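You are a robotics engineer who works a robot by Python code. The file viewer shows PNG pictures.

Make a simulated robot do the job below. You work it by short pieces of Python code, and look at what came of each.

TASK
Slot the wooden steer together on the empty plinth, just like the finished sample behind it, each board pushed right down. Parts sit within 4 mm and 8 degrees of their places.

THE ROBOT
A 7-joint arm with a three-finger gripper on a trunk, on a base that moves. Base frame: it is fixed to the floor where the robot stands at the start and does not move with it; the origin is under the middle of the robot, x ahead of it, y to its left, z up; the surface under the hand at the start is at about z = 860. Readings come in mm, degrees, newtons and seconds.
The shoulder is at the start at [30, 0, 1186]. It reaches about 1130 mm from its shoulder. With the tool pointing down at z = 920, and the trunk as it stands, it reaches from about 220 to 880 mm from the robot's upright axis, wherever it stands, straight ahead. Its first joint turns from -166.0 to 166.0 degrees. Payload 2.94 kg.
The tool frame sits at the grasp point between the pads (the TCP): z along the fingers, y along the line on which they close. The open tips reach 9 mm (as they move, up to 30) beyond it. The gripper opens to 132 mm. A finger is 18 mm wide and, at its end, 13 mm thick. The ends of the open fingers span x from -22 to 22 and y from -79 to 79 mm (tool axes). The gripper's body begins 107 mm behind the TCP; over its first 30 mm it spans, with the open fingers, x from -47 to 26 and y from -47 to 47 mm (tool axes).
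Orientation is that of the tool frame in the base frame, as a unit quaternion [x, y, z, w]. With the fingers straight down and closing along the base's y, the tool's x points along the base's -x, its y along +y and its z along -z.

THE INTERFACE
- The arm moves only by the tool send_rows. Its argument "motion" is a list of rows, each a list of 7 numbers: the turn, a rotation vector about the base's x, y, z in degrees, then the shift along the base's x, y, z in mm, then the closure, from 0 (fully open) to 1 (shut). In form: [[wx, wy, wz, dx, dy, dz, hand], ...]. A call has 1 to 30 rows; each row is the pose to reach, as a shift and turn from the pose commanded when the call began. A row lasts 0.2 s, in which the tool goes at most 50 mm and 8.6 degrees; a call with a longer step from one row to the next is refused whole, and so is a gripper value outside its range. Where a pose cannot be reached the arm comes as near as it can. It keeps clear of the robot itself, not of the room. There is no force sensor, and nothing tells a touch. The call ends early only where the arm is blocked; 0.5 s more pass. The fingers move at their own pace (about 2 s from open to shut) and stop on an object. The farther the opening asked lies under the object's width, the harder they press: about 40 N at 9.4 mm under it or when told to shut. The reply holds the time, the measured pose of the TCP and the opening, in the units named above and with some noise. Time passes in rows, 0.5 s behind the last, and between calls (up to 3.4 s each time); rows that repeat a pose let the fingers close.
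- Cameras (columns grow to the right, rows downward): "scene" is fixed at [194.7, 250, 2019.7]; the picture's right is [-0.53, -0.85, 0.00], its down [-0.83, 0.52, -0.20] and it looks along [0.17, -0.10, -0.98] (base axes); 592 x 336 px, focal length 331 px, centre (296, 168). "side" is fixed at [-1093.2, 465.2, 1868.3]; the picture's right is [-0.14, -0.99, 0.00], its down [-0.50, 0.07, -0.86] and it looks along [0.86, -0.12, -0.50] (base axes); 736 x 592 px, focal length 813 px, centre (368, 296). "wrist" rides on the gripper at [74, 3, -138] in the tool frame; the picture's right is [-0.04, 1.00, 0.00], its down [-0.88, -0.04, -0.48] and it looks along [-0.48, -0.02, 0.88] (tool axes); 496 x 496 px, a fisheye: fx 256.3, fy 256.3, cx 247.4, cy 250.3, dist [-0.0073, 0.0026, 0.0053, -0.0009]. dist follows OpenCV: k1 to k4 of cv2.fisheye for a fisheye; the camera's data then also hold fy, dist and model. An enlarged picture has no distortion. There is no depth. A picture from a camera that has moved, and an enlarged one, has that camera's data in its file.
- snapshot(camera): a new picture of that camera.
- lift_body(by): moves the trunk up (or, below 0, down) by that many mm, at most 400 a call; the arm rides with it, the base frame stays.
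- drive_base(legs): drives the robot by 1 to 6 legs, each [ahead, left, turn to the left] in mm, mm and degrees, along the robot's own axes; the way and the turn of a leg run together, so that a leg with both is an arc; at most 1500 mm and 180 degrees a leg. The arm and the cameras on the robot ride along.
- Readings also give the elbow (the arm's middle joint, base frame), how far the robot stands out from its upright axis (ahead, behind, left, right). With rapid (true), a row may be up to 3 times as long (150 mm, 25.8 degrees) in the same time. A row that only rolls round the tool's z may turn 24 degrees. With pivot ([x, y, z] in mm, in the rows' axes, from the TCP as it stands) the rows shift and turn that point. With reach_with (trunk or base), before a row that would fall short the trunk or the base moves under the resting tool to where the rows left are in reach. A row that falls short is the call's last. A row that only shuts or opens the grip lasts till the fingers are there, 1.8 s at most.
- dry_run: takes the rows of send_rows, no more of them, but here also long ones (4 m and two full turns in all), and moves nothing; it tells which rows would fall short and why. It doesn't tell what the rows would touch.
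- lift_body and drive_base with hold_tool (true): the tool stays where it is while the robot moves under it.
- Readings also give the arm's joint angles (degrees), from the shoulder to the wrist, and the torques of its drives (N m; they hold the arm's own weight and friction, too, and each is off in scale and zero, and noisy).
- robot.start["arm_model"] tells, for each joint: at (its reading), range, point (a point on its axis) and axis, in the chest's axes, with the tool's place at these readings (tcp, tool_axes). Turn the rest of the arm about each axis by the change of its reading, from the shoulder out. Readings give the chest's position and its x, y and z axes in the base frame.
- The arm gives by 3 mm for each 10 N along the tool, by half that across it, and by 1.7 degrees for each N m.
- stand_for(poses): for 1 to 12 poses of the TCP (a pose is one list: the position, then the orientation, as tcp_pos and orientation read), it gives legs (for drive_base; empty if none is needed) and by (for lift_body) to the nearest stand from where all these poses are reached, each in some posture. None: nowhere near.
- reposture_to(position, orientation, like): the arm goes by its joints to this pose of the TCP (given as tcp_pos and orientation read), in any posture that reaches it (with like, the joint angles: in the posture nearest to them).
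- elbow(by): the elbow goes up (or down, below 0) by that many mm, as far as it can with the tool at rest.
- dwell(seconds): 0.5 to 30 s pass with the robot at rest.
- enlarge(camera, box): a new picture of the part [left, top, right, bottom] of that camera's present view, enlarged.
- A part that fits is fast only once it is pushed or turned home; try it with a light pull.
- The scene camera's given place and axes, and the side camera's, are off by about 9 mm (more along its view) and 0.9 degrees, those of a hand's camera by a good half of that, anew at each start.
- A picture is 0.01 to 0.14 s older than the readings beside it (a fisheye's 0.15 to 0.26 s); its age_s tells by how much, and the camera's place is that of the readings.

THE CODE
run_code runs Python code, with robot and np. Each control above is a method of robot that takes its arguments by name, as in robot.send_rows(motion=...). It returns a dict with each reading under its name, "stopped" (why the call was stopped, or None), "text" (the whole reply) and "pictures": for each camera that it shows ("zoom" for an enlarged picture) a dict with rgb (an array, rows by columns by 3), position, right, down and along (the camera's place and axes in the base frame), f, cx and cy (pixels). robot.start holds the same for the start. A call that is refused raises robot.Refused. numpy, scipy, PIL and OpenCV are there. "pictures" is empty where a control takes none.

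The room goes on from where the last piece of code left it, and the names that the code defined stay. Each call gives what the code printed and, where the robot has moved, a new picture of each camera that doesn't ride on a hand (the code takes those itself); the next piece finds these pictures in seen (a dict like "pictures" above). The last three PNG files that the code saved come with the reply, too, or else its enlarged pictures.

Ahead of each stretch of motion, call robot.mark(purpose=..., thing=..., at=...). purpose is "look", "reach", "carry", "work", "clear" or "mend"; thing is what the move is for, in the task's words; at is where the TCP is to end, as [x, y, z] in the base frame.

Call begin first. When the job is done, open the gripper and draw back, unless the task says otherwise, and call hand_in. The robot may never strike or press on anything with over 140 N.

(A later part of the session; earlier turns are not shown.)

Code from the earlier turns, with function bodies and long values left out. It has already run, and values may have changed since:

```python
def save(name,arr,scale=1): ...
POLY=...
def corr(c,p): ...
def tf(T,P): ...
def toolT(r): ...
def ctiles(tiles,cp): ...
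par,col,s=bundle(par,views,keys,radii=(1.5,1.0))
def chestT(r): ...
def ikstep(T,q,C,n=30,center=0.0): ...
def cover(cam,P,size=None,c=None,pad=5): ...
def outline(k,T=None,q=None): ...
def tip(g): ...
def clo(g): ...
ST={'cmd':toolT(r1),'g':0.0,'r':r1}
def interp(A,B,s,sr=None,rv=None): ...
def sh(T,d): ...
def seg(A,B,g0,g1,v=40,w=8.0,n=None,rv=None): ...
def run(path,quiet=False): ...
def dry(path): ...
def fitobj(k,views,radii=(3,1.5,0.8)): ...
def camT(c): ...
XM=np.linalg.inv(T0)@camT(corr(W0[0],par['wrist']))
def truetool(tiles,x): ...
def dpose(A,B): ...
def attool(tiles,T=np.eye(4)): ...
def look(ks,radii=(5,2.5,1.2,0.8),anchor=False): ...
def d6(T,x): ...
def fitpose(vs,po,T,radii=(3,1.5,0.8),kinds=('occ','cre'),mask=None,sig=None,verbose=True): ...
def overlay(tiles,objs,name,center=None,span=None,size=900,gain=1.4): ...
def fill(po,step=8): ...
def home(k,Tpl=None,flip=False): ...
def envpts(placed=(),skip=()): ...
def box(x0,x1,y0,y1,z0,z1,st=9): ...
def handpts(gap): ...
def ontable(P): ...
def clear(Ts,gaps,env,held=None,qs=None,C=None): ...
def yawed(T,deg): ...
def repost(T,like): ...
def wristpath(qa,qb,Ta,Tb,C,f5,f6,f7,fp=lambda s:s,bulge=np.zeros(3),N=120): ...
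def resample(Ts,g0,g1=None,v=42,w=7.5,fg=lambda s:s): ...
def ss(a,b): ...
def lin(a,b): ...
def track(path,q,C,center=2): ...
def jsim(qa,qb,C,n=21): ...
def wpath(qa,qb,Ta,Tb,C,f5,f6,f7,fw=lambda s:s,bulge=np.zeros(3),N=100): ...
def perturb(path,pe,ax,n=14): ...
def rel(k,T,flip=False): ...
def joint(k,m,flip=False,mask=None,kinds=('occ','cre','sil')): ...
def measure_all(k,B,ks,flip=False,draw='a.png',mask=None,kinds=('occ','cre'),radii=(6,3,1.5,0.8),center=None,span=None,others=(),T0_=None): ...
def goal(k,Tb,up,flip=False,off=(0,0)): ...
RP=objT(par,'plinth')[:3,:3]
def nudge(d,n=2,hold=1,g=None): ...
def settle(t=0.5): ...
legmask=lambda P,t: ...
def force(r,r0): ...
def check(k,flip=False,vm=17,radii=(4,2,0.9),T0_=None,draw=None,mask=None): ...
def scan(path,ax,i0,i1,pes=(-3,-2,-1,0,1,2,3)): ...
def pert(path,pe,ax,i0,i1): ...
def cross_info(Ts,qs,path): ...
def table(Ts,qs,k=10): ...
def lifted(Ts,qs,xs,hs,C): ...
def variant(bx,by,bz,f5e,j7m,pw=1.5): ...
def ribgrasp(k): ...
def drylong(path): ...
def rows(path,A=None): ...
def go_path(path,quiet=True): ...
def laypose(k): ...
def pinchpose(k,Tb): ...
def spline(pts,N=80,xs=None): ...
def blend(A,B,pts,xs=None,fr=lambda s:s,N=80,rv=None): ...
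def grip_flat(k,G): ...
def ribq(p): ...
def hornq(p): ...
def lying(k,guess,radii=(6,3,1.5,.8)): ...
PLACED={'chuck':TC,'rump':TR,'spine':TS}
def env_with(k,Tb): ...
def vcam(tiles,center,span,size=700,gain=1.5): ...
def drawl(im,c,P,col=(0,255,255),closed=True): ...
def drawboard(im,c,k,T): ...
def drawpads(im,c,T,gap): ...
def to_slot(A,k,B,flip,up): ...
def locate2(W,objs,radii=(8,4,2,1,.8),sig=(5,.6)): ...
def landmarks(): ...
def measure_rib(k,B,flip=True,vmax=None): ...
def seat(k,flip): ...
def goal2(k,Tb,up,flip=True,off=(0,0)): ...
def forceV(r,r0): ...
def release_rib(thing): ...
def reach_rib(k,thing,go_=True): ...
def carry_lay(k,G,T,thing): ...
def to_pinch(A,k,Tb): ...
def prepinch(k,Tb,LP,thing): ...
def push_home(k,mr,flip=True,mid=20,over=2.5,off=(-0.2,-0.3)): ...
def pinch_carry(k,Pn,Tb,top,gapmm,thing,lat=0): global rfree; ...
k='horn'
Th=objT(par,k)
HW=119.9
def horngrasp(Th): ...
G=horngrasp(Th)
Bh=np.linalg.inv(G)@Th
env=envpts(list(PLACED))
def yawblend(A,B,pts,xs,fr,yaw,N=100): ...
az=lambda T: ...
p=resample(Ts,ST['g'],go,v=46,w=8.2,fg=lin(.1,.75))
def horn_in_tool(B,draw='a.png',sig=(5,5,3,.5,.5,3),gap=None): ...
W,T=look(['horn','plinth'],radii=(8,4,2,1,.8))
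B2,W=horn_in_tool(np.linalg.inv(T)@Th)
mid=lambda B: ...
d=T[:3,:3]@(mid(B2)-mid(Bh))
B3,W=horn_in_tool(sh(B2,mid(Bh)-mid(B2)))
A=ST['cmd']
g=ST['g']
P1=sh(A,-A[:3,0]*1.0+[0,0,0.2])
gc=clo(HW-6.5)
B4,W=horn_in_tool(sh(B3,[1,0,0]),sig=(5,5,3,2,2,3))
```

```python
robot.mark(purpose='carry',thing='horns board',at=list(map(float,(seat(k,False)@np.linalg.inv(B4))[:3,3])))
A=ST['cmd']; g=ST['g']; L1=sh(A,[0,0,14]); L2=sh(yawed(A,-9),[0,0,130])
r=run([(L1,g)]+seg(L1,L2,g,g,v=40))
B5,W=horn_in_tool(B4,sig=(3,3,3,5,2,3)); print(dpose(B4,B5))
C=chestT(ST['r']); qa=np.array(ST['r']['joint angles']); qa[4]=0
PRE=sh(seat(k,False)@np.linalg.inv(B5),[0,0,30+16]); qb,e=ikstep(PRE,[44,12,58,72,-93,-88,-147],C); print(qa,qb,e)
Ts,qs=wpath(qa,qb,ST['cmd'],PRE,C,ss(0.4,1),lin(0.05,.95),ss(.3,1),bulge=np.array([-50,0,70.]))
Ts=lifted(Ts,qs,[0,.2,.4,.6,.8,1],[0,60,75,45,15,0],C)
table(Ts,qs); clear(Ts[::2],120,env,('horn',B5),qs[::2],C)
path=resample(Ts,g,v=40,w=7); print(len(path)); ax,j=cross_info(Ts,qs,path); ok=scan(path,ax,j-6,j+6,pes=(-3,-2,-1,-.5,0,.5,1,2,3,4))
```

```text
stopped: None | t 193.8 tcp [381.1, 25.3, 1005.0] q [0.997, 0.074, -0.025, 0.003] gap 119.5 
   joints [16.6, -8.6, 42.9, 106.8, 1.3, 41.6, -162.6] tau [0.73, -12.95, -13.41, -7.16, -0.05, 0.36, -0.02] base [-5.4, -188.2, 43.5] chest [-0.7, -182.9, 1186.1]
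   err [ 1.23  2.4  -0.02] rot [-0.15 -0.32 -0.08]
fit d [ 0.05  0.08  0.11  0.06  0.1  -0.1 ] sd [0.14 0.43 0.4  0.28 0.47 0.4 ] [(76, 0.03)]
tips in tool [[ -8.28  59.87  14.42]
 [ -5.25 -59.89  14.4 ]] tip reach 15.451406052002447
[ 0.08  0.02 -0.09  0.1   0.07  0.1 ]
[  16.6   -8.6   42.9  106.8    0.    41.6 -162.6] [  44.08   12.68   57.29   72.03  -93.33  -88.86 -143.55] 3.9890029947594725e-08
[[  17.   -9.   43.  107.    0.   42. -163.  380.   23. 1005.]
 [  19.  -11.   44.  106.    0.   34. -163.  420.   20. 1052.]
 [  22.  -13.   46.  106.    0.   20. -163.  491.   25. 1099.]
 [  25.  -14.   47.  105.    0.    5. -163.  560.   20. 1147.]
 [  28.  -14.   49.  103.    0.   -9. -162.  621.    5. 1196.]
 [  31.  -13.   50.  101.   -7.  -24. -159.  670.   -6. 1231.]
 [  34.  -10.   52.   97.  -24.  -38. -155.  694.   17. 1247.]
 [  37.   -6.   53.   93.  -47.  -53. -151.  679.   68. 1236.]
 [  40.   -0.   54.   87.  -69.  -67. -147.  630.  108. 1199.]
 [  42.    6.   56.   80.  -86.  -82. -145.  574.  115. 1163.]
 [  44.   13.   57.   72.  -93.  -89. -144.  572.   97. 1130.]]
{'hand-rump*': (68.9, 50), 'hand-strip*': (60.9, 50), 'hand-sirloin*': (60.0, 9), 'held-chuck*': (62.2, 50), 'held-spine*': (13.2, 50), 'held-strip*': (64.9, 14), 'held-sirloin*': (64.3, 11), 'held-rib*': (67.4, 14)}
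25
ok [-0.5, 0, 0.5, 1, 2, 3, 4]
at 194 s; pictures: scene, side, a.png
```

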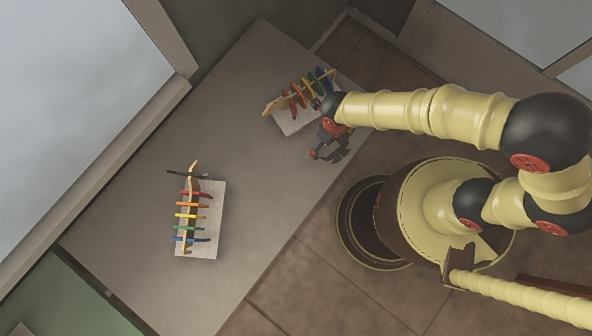

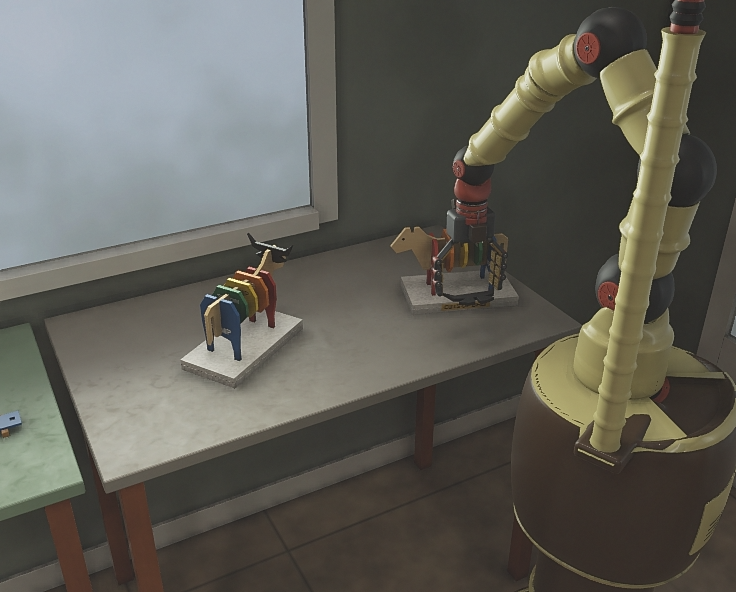

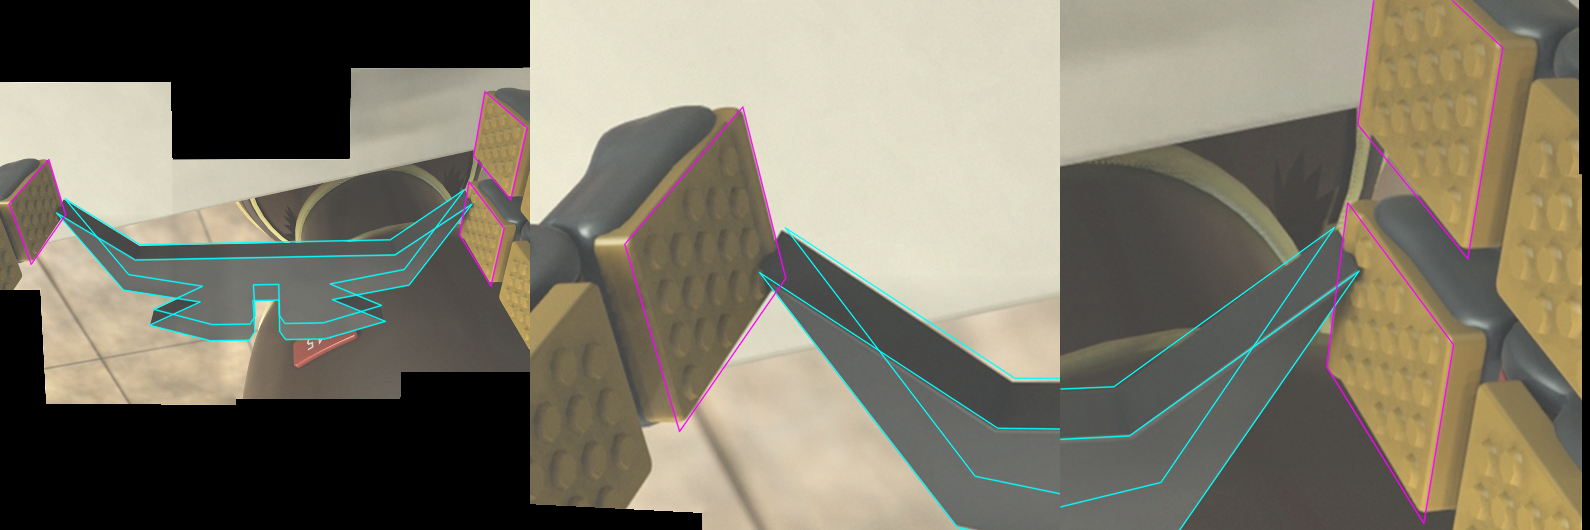

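```python
Ts,qs=wpath(qa,qb,ST['cmd'],PRE,C,ss(0.4,1),lin(0.05,.95),ss(.3,1),bulge=np.array([-50,0,70.]))
Ts=lifted(Ts,qs,[0,.2,.4,.6,.8,1],[0,60,35,-20,-22,0],C)
table(Ts,qs); clear(Ts[::2],120,env,('horn',B5),qs[::2],C)
path=resample(Ts,g,v=40,w=7); ax,j=cross_info(Ts,qs,path); ok=scan(path,ax,j-6,j+6,pes=(-1,-.5,0,.5,1,2,3))
def measure_horn(B):
    k='horn'; po=POLY[k]*.997; Tb0=toolT(ST['r'])@B
    W=cover('wrist',np.vstack([outline(k,Tb0),outline('spine',PLACED['spine']),outline('chuck',PLACED['chuck'])[::3],outline('rib',PLACED['rib']),outline('plinth')[:12]])); x=locate2(W,landmarks()); T=truetool(W,x)
    Bw,_=fitpose([(attool(W),np.zeros(6))],po,B,radii=(2,1,.6),kinds=('occ',),sig=[2,2,1,2,1,1]); Tw=T@Bw; print('wrist rel',rel(k,Tw),'tool true-cmd',dpose(ST['cmd'],T))
    D=cover('side',np.vstack([outline(k,Tw),outline('rump',PLACED['rump'])])); S=cover('scene',outline(k,Tw))
    Tf,_=fitpose([(D,par['side']),(S,par['scene'])],po,Tw,radii=(2.5,1.2,.8),kinds=('occ','cre','sil'),sig=[3,3,3,1,1,1])
    print('fixed rel',rel(k,Tf),' slot at',rel(k,seat(k,False)))
    ims=[]
    for t,cp,cen,span in((W,x,tf(Tw,[0,10,0]),130),(D,par['side'],tf(Tw,[0,10,70]),280),(S,par['scene'],tf(Tw,[0,15,0]),150)):
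        c,im=vcam(ctiles(t,cp),cen,span,530,gain=1.7); drawboard(im,c,k,Tw if t is W else Tf); ims.append(im)
    save('a.png',np.hstack(ims)); return {'Tf':Tf,'T':T,'Bw':Bw,'Tw':Tw}
if 1 in ok and 0.5 in ok and 2 in ok:
    r=go_path(pert(path,1.2,ax,j-6,j+6)); rfree=settle(); mh=measure_horn(B5)
    save('b.png',robot.snapshot(camera='wrist')['pictures']['wrist']['rgb'],1.4)
```

```text
[[  17.   -9.   43.  107.    0.   42. -163.  380.   23. 1005.]
 [  19.  -11.   44.  106.    0.   34. -163.  420.   20. 1058.]
 [  22.  -13.   46.  106.    0.   20. -163.  491.   25. 1099.]
 [  25.  -14.   47.  105.    0.    5. -163.  560.   20. 1128.]
 [  28.  -14.   49.  103.    0.   -9. -162.  621.    5. 1156.]
 [  31.  -13.   50.  101.   -7.  -24. -159.  670.   -6. 1171.]
 [  34.  -10.   52.   97.  -24.  -38. -155.  694.   17. 1182.]
 [  37.   -6.   53.   93.  -47.  -53. -151.  679.   68. 1186.]
 [  40.   -0.   54.   87.  -69.  -67. -147.  630.  108. 1162.]
 [  42.    6.   56.   80.  -86.  -82. -145.  574.  115. 1142.]
 [  44.   13.   57.   72.  -93.  -89. -144.  572.   97. 1130.]]
{'hand-rump*': (68.9, 50), 'hand-spine*': (69.3, 14), 'hand-strip*': (60.9, 50), 'hand-sirloin*': (57.0, 13), 'held-chuck*': (62.2, 50), 'held-spine*': (13.2, 50), 'held-strip*': (48.3, 16), 'held-sirloin*': (56.0, 16), 'held-rib*': (49.4, 16)}
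ok [-1, -0.5, 0, 0.5, 1]
at 194 s; pictures: scene, side
```

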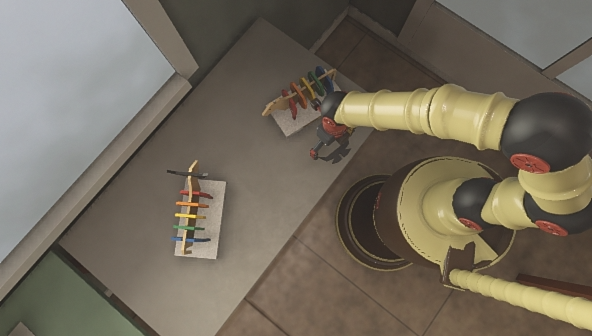

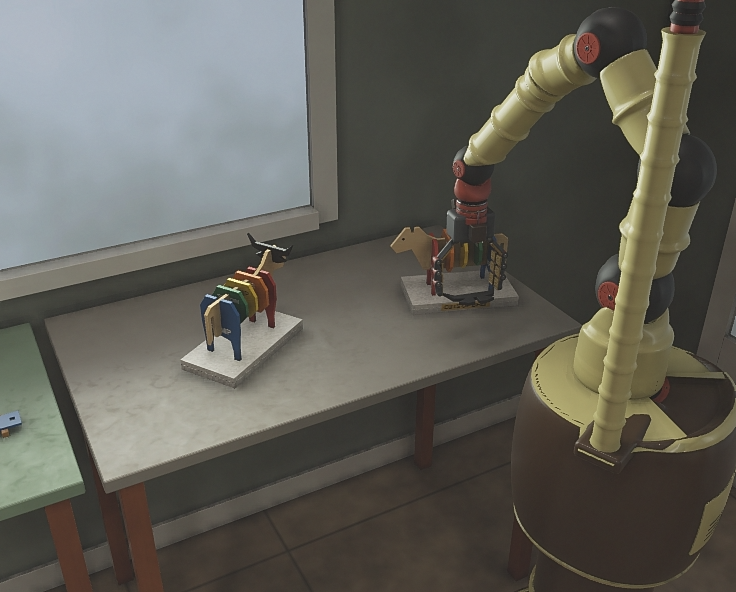

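```python
robot.mark(purpose='carry',thing='horns board',at=[float(v) for v in PRE[:3,3]])
r=go_path(pert(path,0.0,ax,j-6,j+6))
if r is not None:
    rfree=settle(); mh=measure_horn(B5)
```

```text
stopped: None | t 200.3 tcp [573.2, 97.5, 1131.4] q [0.5, 0.524, 0.487, -0.488] gap 119.5 
   joints [44.3, 14.4, 52.1, 76.9, -93.4, -89.1, -145.0] tau [0.05, -21.66, -15.58, -6.83, 1.06, -2.49, -0.18] base [-5.4, -188.2, 43.5] chest [2.0, -183.5, 1186.1]
   err [0.89 0.56 1.5 ] rot [0.1  0.29 0.01]
stopped: None | t 200.8 tcp [573.4, 97.4, 1131.3] q [0.5, 0.525, 0.487, -0.488] gap 119.5 
   joints [44.3, 14.5, 52.1, 76.9, -93.4, -89.2, -145.0] tau [0.39, -21.92, -15.52, -6.93, 1.09, -2.46, -0.14] base [-5.4, -188.2, 43.5] chest [2.1, -183.5, 1186.1]
locate2 [1.81 1.12 6.98 0.72 0.22 0.22] 243 0.13
fit d [ 0.01  0.09 -0.12  0.04  0.02 -0.01] sd [0.14 0.41 0.37 0.28 0.43 0.37] [(74, 0.01)]
wrist rel [ 3.41 -0.18 48.81  0.01  0.71  0.22] tool true-cmd [ 0.02 -3.94  2.6   0.62  0.11 -0.09]
fit d [ 0.34 -2.14 -1.3  -0.6   0.22 -0.38] sd [0.16 0.12 0.04 0.1  0.05 0.16] [(190, 0.17), (192, 0.24)]
fixed rel [ 2.27  0.03 46.69 -0.36  0.11  0.44]  slot at [ 0.27 -0.05 -0.04  0.12  0.04  0.28]
at 201 s; pictures: scene, side, a.png
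```

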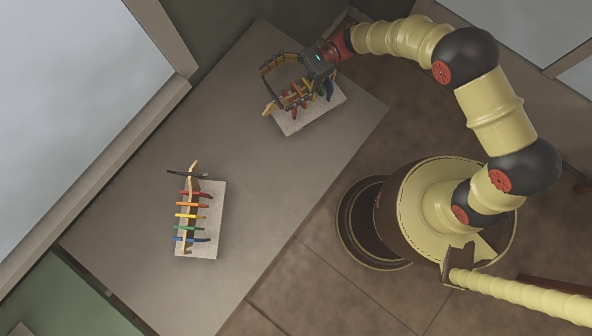

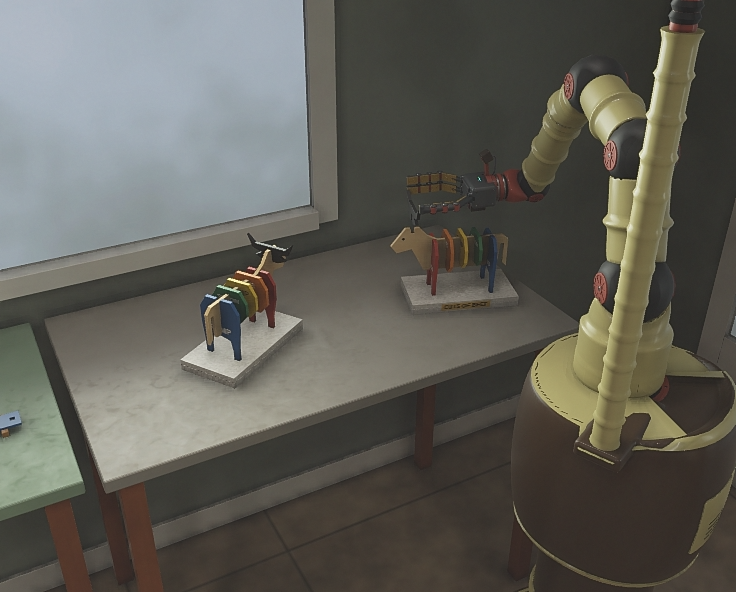

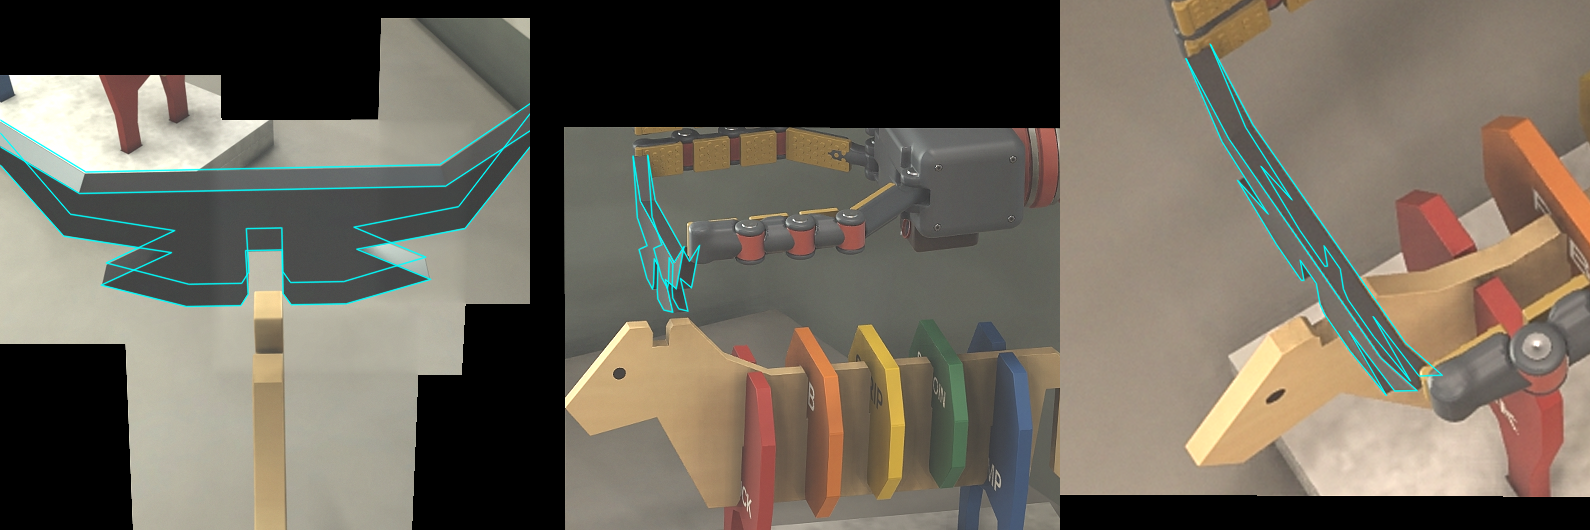

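```python
ST['cmd']=mh['T'].copy() if False else ST['cmd']
print('cmd',ST['cmd'][:3,3],'true',mh['T'][:3,3],'read',ST['r']['tcp_pos'])
Tm=interp(mh['Tf'],mh['Tw'],.35)
G=goal2('horn',Tm,31.5,False)
print(dpose(ST['cmd'],G),G[:3,3])
robot.mark(purpose='carry',thing='horns board',at=[float(v) for v in G[:3,3]])
r=run(seg(ST['cmd'],G,ST['g'],ST['g'],v=6))
rfree=settle(); mh=measure_horn(mh['Bw'])
```

```text
cmd [ 572.31   96.94 1129.9 ] true [ 572.33   93.   1132.5 ] read [573.4, 97.4, 1131.3]
[ -0.43   2.68 -15.91  -0.27  -0.35  -0.08] [ 571.88   99.63 1113.99]
stopped: None | t 201.7 tcp [573.9, 100.2, 1115.1] q [0.498, 0.528, 0.487, -0.486] gap 119.5 
   joints [44.0, 15.9, 52.7, 76.1, -93.3, -88.7, -146.6] tau [0.3, -22.4, -15.54, -6.79, 1.14, -2.44, -0.2] base [-5.4, -188.2, 43.5] chest [2.2, -183.4, 1186.1]
   err [2.02 0.57 1.11] rot [0.14 0.18 0.33]
stopped: None | t 202.2 tcp [573.7, 100.2, 1115.3] q [0.499, 0.527, 0.487, -0.485] gap 119.5 
   joints [44.0, 15.8, 52.7, 76.1, -93.3, -88.7, -146.6] tau [0.34, -21.32, -15.75, -7.2, 1.04, -2.55, -0.08] base [-5.4, -188.2, 43.5] chest [2.1, -183.5, 1186.1]
locate2 [ 1.32 -0.62 10.8  -0.23  0.13  0.22] 246 0.13
fit d [-0.01 -0.04 -0.07 -0.   -0.07  0.08] sd [0.1  0.41 0.37 0.28 0.42 0.35] [(80, 0.02)]
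wrist rel [-0.66  0.39 31.27  0.49 -0.56  0.25] tool true-cmd [ 0.5  -1.28  1.32 -0.37  0.03  0.1 ]
fit d [ 0.35 -0.84  0.07  0.34  0.18 -0.63] sd [0.17 0.13 0.04 0.1  0.05 0.18] [(191, 0.2), (186, 0.23)]
fixed rel [-0.68  0.55 30.44 -0.13 -0.23  0.43]  slot at [ 0.27 -0.05 -0.04  0.12  0.04  0.28]
at 202 s; pictures: scene, side, a.png
```

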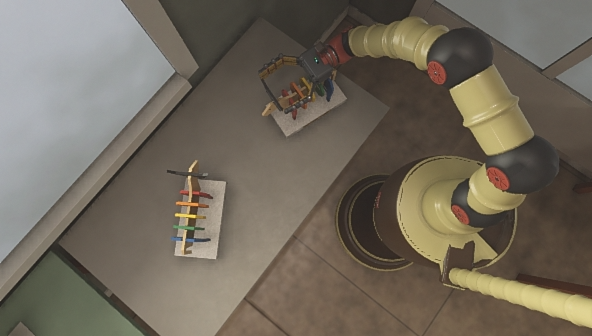

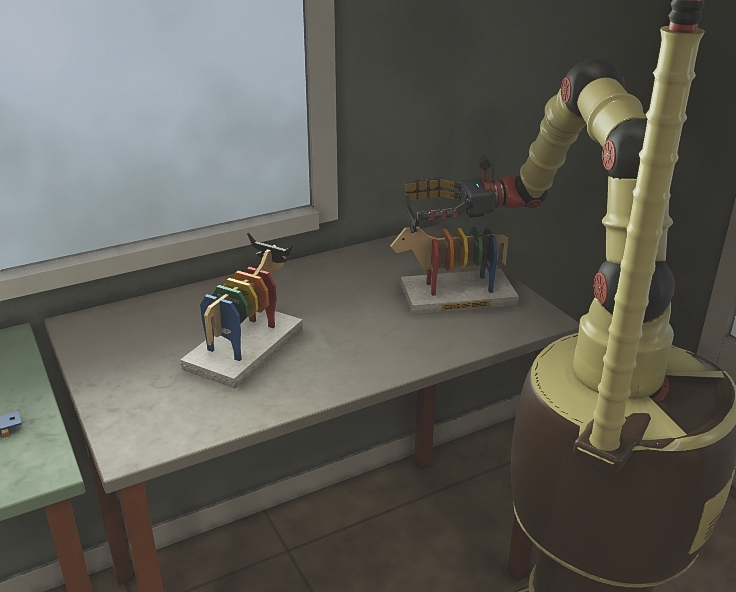

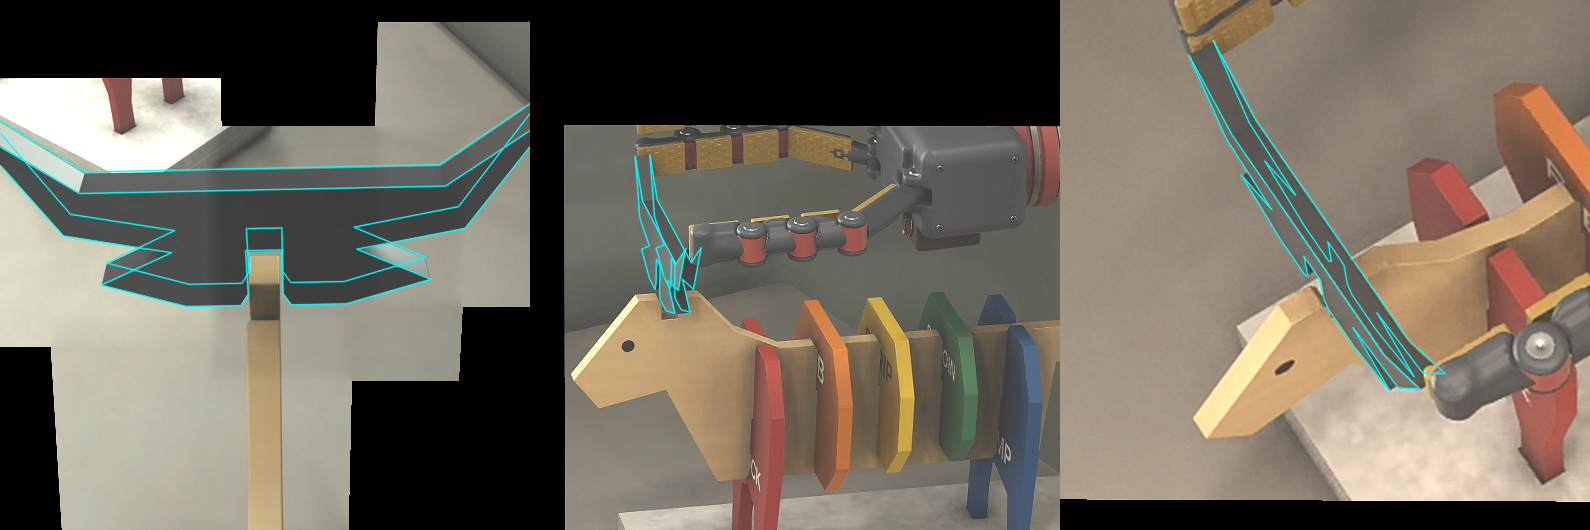

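```python
Tm=interp(mh['Tf'],mh['Tw'],.4); C0=ST['cmd'].copy()
Gs={u:goal2('horn',Tm,u,False) for u in (25,19,14,10,6,2,-2)}
robot.mark(purpose='work',thing='horns board',at=[float(v) for v in Gs[-2][:3,3]])
r=run([(Gs[u],ST['g']) for u in (25,19,14,10,6)])
print('force',force(r,rfree))
mh2=measure_horn(mh['Bw'])
```

```text
stopped: None | t 203.6 tcp [572.6, 100.7, 1090.2] q [0.496, 0.526, 0.49, -0.487] gap 119.5 
   joints [44.1, 18.4, 53.7, 74.7, -93.1, -89.0, -148.9] tau [0.04, -22.64, -15.68, -6.62, 0.92, -2.46, -0.08] base [-5.4, -188.2, 43.5] chest [2.3, -183.5, 1186.1]
   err [1.24 2.44 1.11] rot [0.2  0.06 0.31]
force [ 0.26 -0.14  0.21]
locate2 [ 1.6  -3.5  10.12 -0.63 -0.09 -0.15] 257 0.16
fit d [-0.    0.1   0.48 -0.71 -0.08  0.05] sd [0.1  0.41 0.37 0.28 0.42 0.35] [(81, 0.03)]
wrist rel [ 0.37  0.12  7.69  0.75 -1.21  0.41] tool true-cmd [ 0.6  -0.31  2.52 -0.7  -0.18  0.42]
fit d [ 0.49 -2.4   0.33  0.72  0.05 -0.56] sd [0.17 0.13 0.04 0.11 0.05 0.15] [(183, 0.25), (181, 0.19)]
fixed rel [ 0.53  0.47  5.3   0.19 -0.5   0.46]  slot at [ 0.27 -0.05 -0.04  0.12  0.04  0.28]
at 204 s; pictures: scene, side, a.png
```

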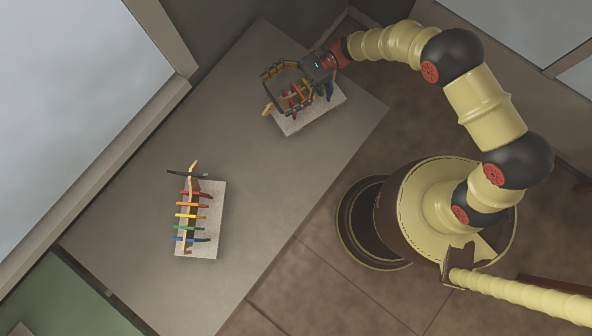

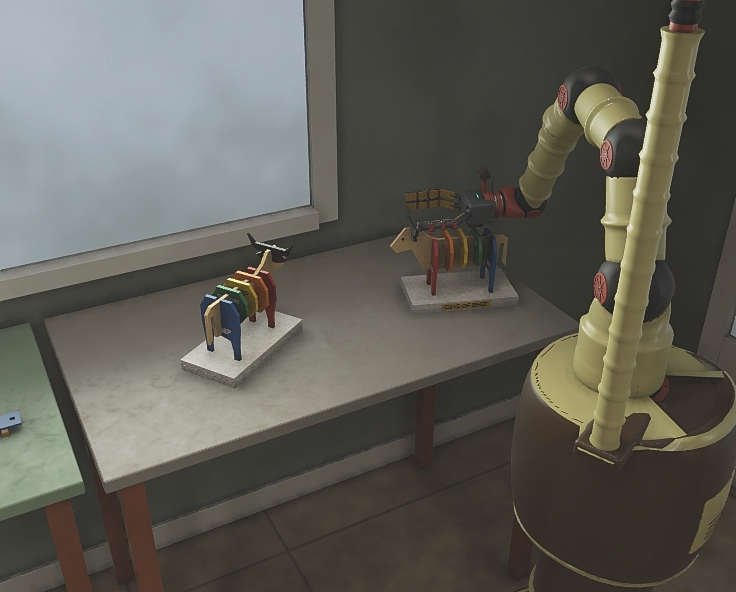

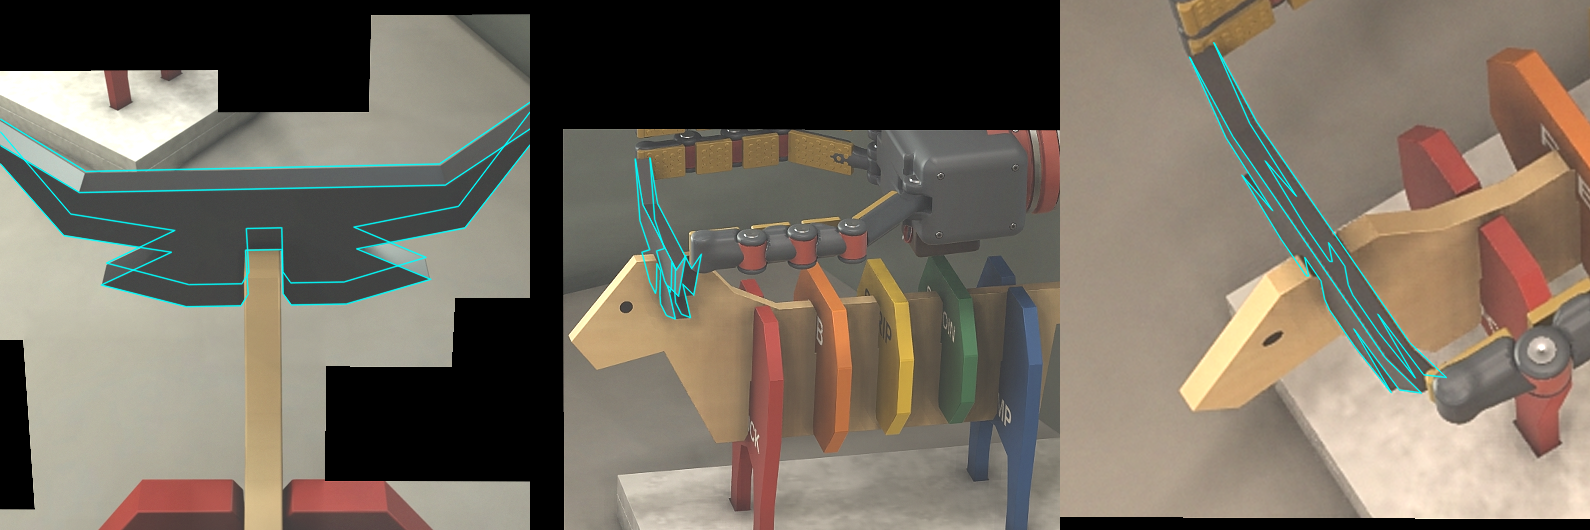

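```python
r=run([(Gs[2],ST['g']),(sh(Gs[2],RP@[0,0,-2]),ST['g']),(Gs[-2],ST['g'])])
print('force',force(r,rfree))
r=settle(); print('force',force(r,rfree))
mh3=measure_horn(mh['Bw'])
```

```text
stopped: None | t 204.3 tcp [572.6, 99.4, 1084.5] q [0.495, 0.527, 0.491, -0.486] gap 119.5 
   joints [44.1, 19.1, 53.9, 74.3, -93.0, -89.1, -149.6] tau [0.47, -19.95, -13.61, -5.99, 0.45, -1.11, -0.2] base [-5.4, -188.2, 43.5] chest [1.7, -183.6, 1186.2]
   err [1.24 1.14 3.41] rot [ 0.2  -0.17  0.31]
force [-0.91 -0.    5.03]
stopped: None | t 204.8 tcp [572.8, 99.8, 1084.3] q [0.495, 0.525, 0.492, -0.486] gap 119.5 
   joints [44.0, 19.3, 53.9, 74.2, -92.9, -89.1, -149.5] tau [1.37, -19.82, -13.72, -5.87, 0.38, -0.76, -0.16] base [-5.4, -188.2, 43.5] chest [1.5, -183.6, 1186.2]
force [-1.44  1.57  5.96]
locate2 [ 2.93  3.03  8.57  0.56 -0.24  0.23] 246 0.12
fit d [-0.   -0.02  0.4  -0.69 -0.1   0.06] sd [0.1  0.42 0.38 0.29 0.42 0.36] [(77, 0.03)]
wrist rel [0.55 0.3  0.32 0.59 0.22 0.37] tool true-cmd [ 0.98 -2.07  2.93  0.71  0.02  0.4 ]
fit d [ 0.26 -1.47 -0.65 -0.42  0.05 -0.8 ] sd [0.18 0.13 0.05 0.11 0.05 0.17] [(178, 0.21), (183, 0.19)]
fixed rel [ 0.03  0.33 -1.15 -0.2  -0.2   0.42]  slot at [ 0.27 -0.05 -0.04  0.12  0.04  0.28]
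at 205 s; pictures: scene, side, a.png
```

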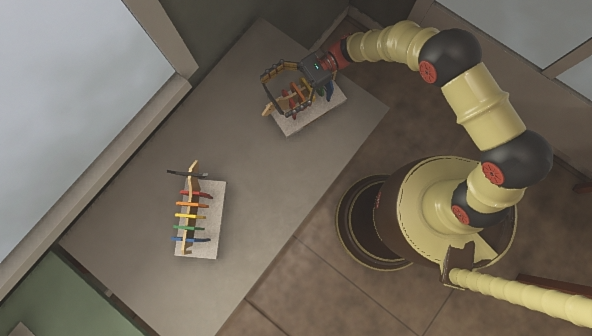

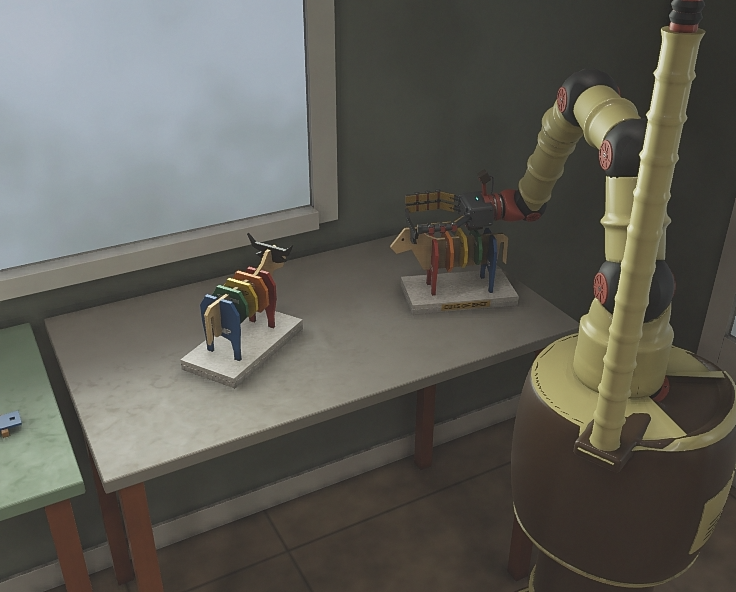

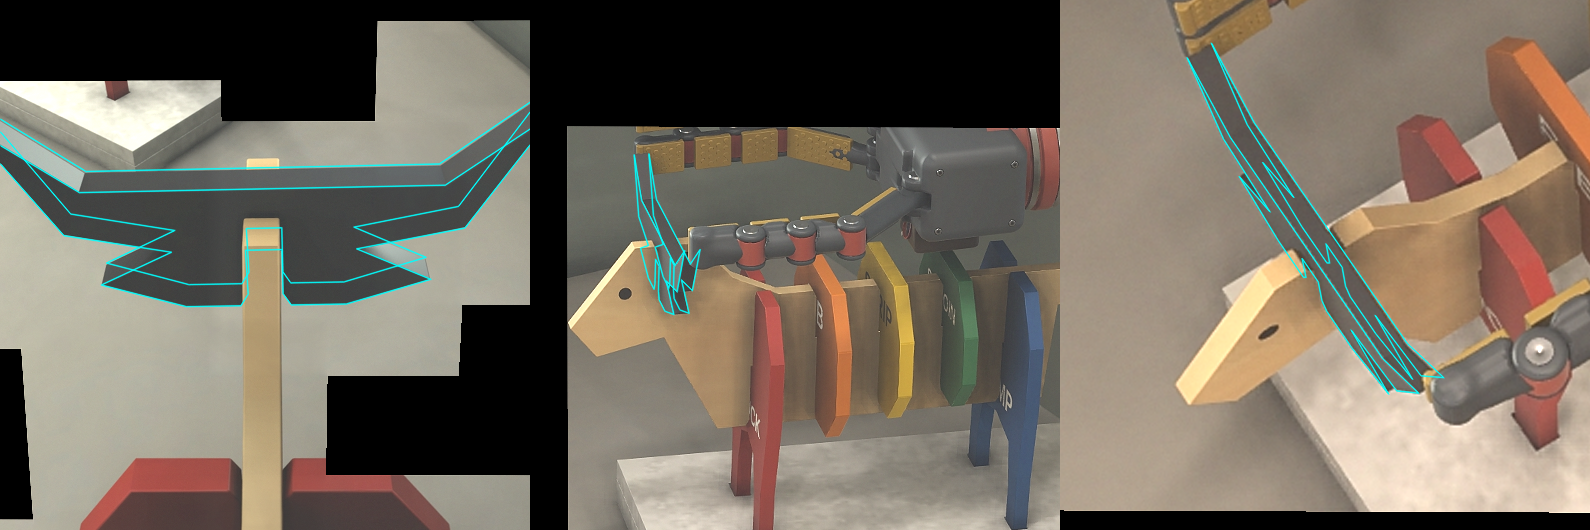

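```python
E=sh(ST['cmd'],RP@[0,0,1.8]); g=ST['g']
A1=sh(E,RP@[6,0,4]); A2=sh(E,RP@[22,0,20]); A3=sh(E,RP@[42,-5,55]); A4=sh(E,RP@[58,-12,95]); A5=sh(E,RP@[68,-18,130]); A6=sh(E,RP@[72,-20,145])
p1=[(E,g),(E,0.0)]
p2=[(A,0.0) for A in (A1,A2,A3,A4,A5,A6)]
d=robot.dry_run(motion=rows(p1+p2)); print(d['text'])
```

```text
every row is in reach
at 205 s; pictures: scene, side
```

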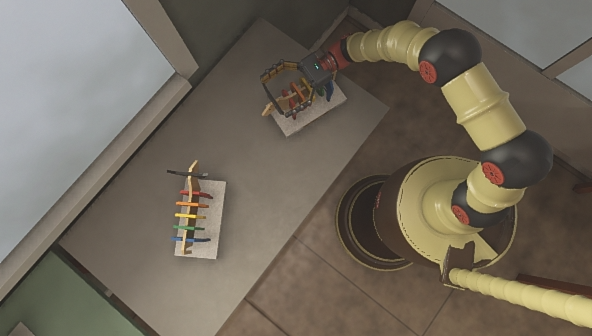

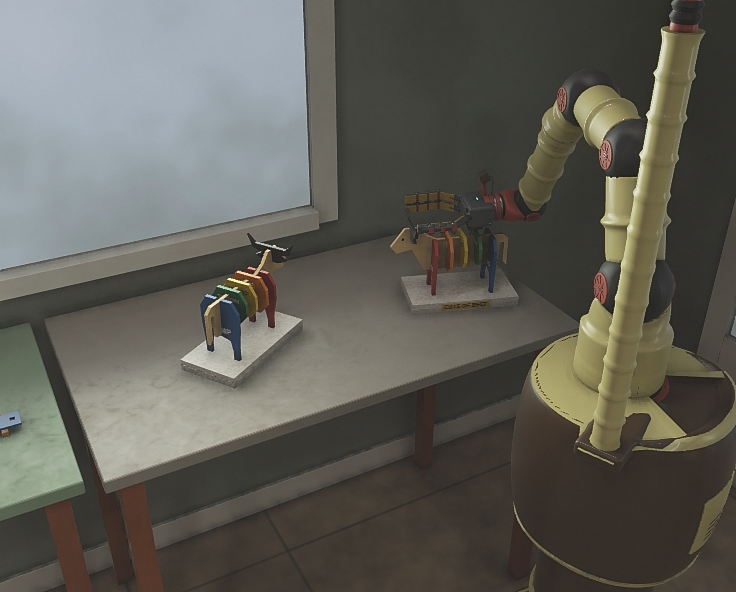

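```python
robot.mark(purpose='clear',thing='horns board',at=[float(v) for v in A6[:3,3]])
r=run(p1)
print(r.keys())
gap=[v for k_,v in r.items() if 'open' in k_ or 'gap' in k_]; print(gap)
if gap and gap[0]>128:
    r=run(p2)
```

```text
stopped: None | t 205.9 tcp [573.1, 99.4, 1084.5] q [0.495, 0.525, 0.491, -0.488] gap 132.0 
   joints [44.1, 19.2, 53.9, 74.3, -93.0, -89.2, -149.5] tau [0.13, -22.37, -15.4, -6.56, 0.92, -2.51, -0.14] base [-5.4, -188.2, 43.5] chest [2.2, -183.5, 1186.1]
   err [1.74 1.14 1.61] rot [0.43 0.06 0.31]
dict_keys(['stopped', 'text', 'clock', 'tcp_pos', 'orientation', 'finger_gap', 'joint angles', 'joint torques', 'elbow', "joints allow a turn about the tool's z of", 'trunk travel left (down, up)', 'robot x, y, heading', 'stands out', 'chest position', 'chest axes', 'pictures'])
[132.0]
stopped: None | t 207.6 tcp [553.6, 26.5, 1228.5] q [0.497, 0.525, 0.49, -0.487] gap 132.0 
   joints [51.8, 4.7, 49.2, 81.5, -98.7, -94.9, -138.0] tau [-0.11, -19.51, -15.63, -7.9, 1.22, -2.26, -0.13] base [-5.4, -188.2, 43.5] chest [2.1, -183.3, 1186.8]
   err [0.84 0.62 0.61] rot [0.2  0.17 0.19]
at 208 s; pictures: scene, side
```

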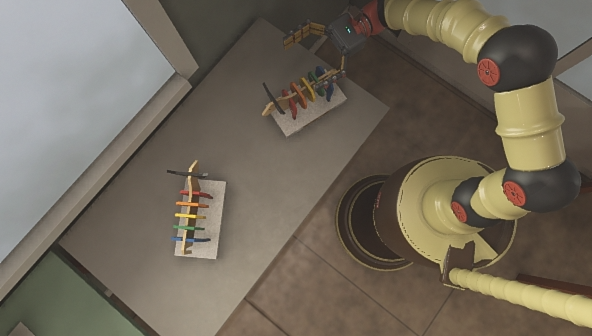

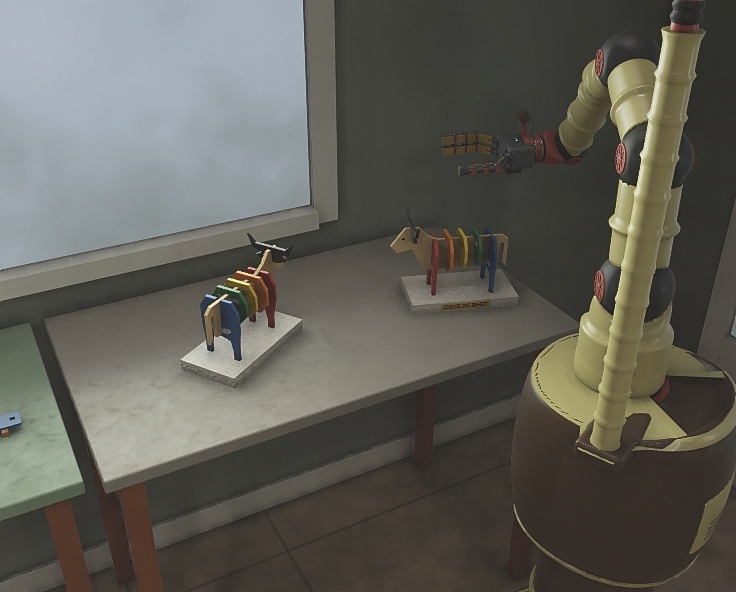

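```python
print(list(PLACED), list(POLY))
res={}
for k in PLACED:
    if k in('chuck','rump'): res[k]=check(k)
    elif k=='spine': res[k]=check(k,vm=-10)
    else: res[k]=check(k,flip=True,vm=-5)
res['horn']=check('horn',flip=False,vm=-50)
a=robot.enlarge(camera='side',box=[380,195,530,320])['pictures']['zoom']['rgb']
b=robot.enlarge(camera='side',box=[165,225,315,390])['pictures']['zoom']['rgb']
c=robot.enlarge(camera='scene',box=[250,50,360,145])['pictures']['zoom']['rgb']
d=robot.enlarge(camera='scene',box=[145,150,255,265])['pictures']['zoom']['rgb']
import cv2
def H(im,h): return np.clip(cv2.resize(im,(int(im.shape[1]*h/im.shape[0]),h),interpolation=cv2.INTER_CUBIC)*1.5,0,255).astype(np.uint8)
save('a.png',np.hstack([H(a,760),H(b,760)])); save('b.png',np.hstack([H(c,700),H(d,700)]))
```

```text
['chuck', 'rump', 'spine', 'strip', 'sirloin', 'rib'] ['rump', 'chuck', 'rib', 'sirloin', 'strip', 'horn', 'spine']
chuck rel [ 0.57  0.52 -0.03  0.2  -0.08 -0.31] [(233, 0.09), (183, 0.16)]
rump rel [ 0.59  0.55  0.1   0.06 -0.08 -0.11] [(241, 0.14), (180, 0.17)]
spine rel [ 0.19  0.63 -0.16  0.16  0.03  0.03] [(437, 0.16), (414, 0.16)]
strip rel [ 0.57  0.45 -0.18 -0.27 -0.21 -0.05] [(155, 0.09), (163, 0.1)]
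sirloin rel [ 0.8   1.08 -0.49  0.16 -0.22 -0.27] [(150, 0.1), (139, 0.13)]
rib rel [ 0.68  0.13 -0.18 -0.17 -0.19  0.23] [(170, 0.07), (178, 0.09)]
horn rel [ 1.11  0.48 -0.19 -0.45 -0.08  0.43] [(192, 0.16), (178, 0.17)]
at 208 s; pictures: a.png
```

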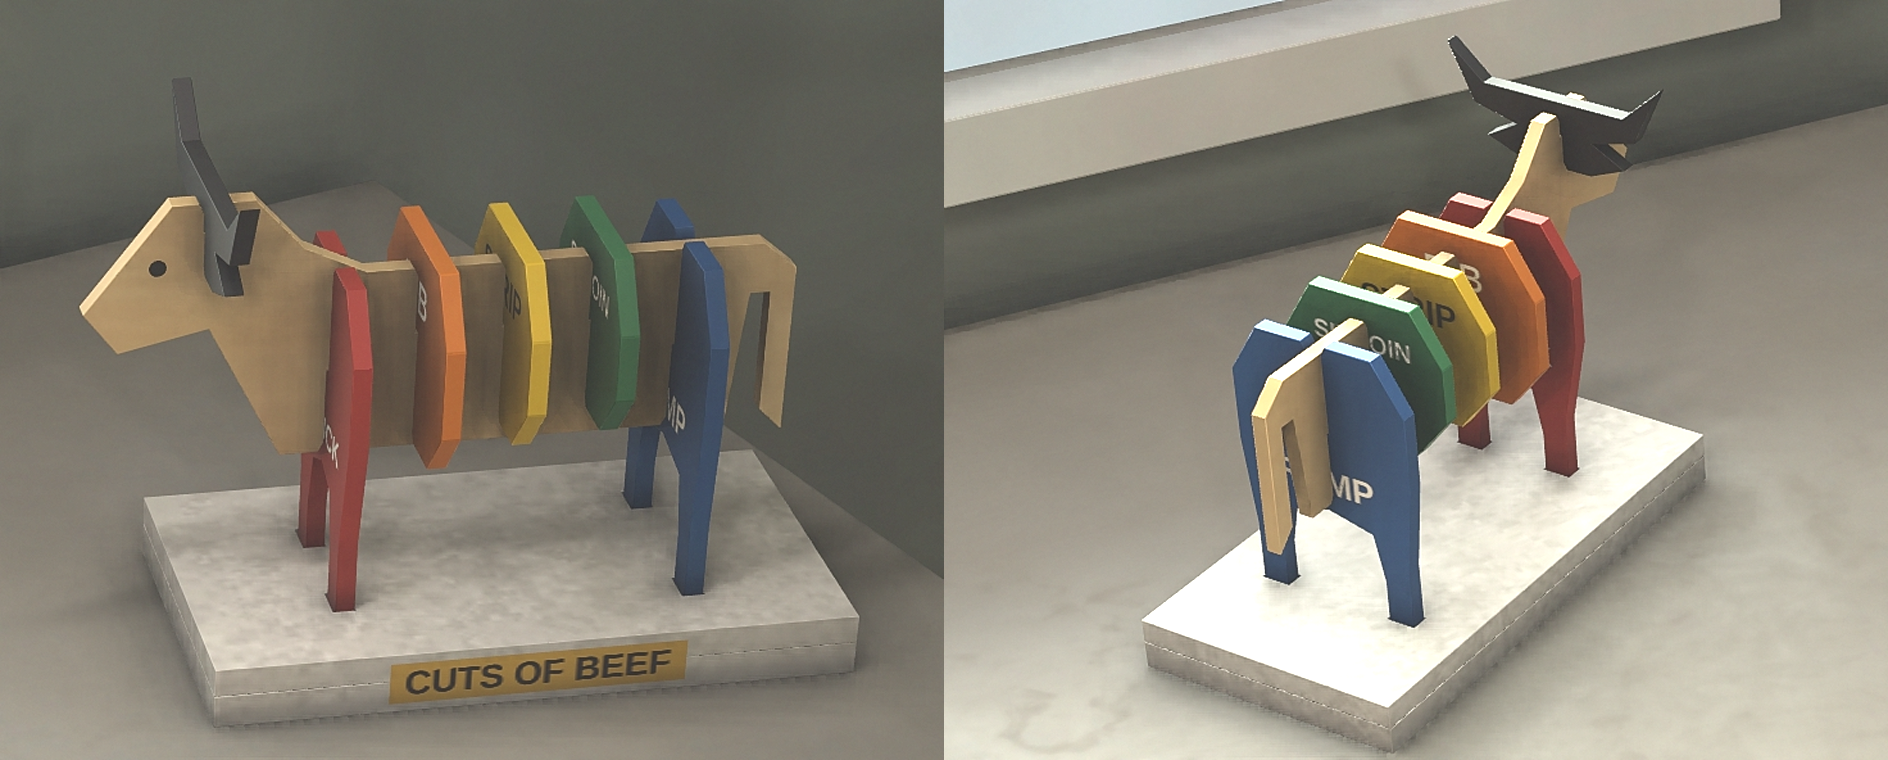

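```python
for k in('samp','plinth'):
    try:
        P=outline(k)
        fitobj(k,[('side',cover('side',P)),('scene',cover('scene',P))])
    except Exception as e: print(k,repr(e))
w=robot.snapshot(camera='wrist')['pictures']['wrist']['rgb']
save('a.png',np.hstack([H(c,600),H(d,600),cv2.resize(w,(600,600))]))
```

```text
samp [414.94 513.63 233.06] moved [ 0.    0.01 -0.  ] [np.float64(0.04), np.float64(0.03)]
plinth [574.57 -10.61   1.11] moved [-0.09  0.06  0.  ] [np.float64(0.03), np.float64(0.04), np.float64(0.08), np.float64(0.09), np.float64(0.13), np.float64(0.09), np.float64(0.81), np.float64(0.11), np.float64(0.79), np.float64(0.05)]
at 208 s; pictures: none, as the robot has not moved
```

View /tmp/a.png

```text
The path /tmp/a.png does not exist. Please provide a valid path.
```

```python
from PIL import Image
Image.fromarray(np.hstack([H(c,600),H(d,600),cv2.resize(w,(600,600))])).save('final.png')
import os; print(os.getcwd(), os.listdir('.')[:30])
```

```text
/workdir/runs/start0 ['final.png', 'now.json', '.link', 'g3.png', 's_horn.png', 'd_plinth.png', 'ortho.png', '.new', 'a.png', '.mark', 'c.png', '.shown', 's_samp2.png', 'd_samp2.png', 's_body.png', 'printed.txt', 'orthow.png', 's_samp1.png', 'w0.png', 's_plinth.png', 'pics', 'g2.png', 'g1.png', 'b.png', 'd_samp1.png']
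at 208 s; pictures: none, as the robot has not moved
```

View /workdir/runs/start0/final.png

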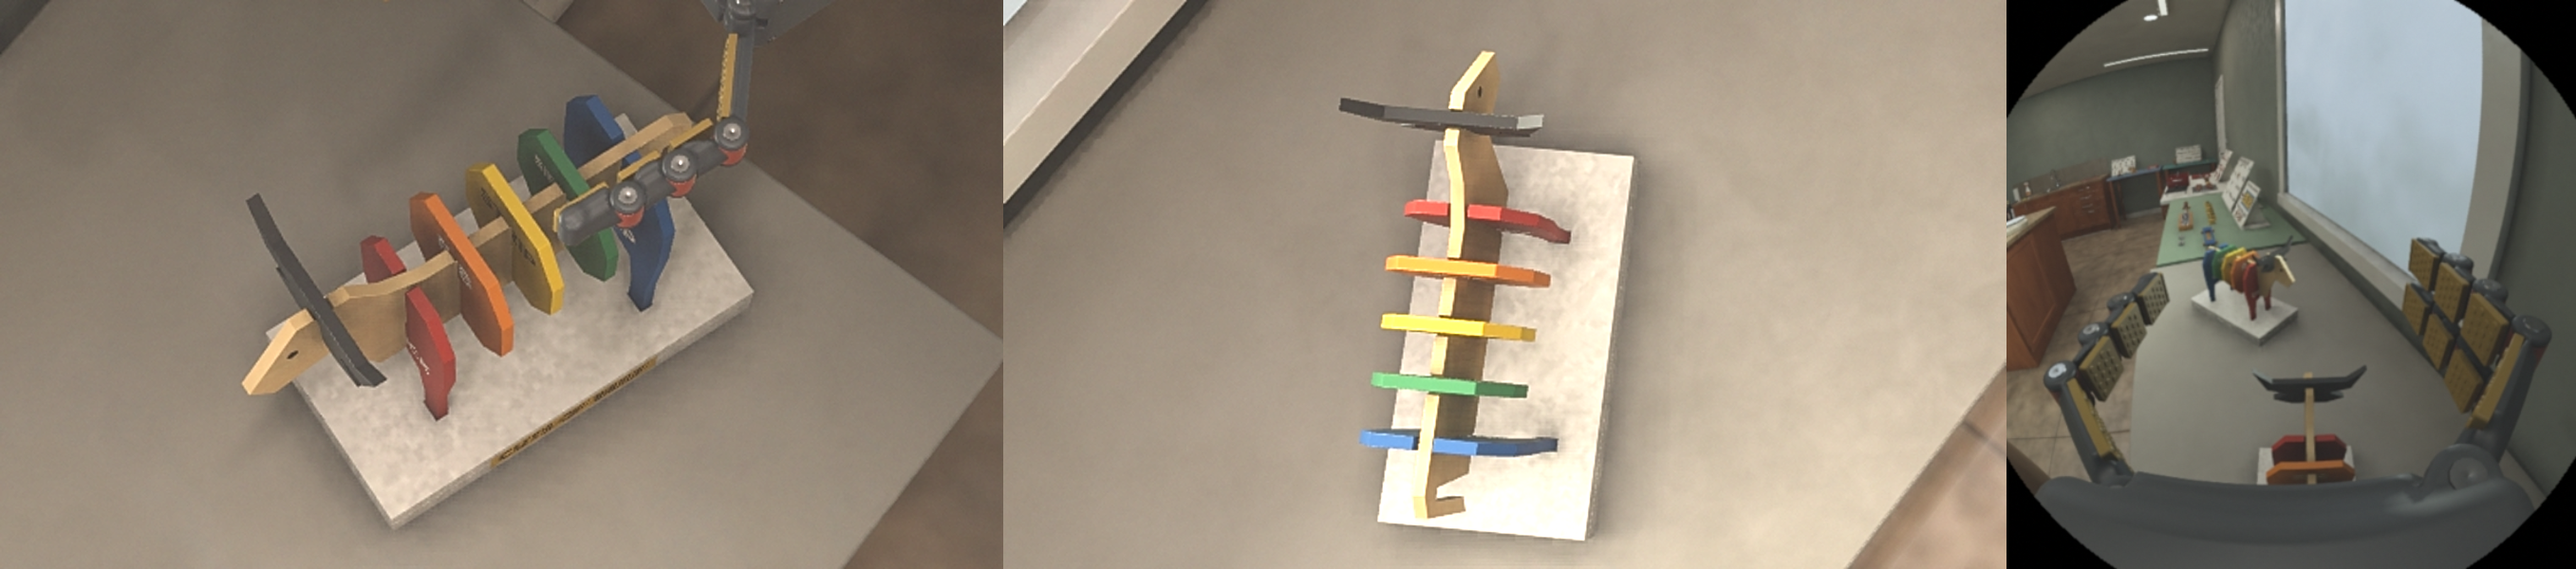

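Request:
hand_in()

```text
Handed in.
```

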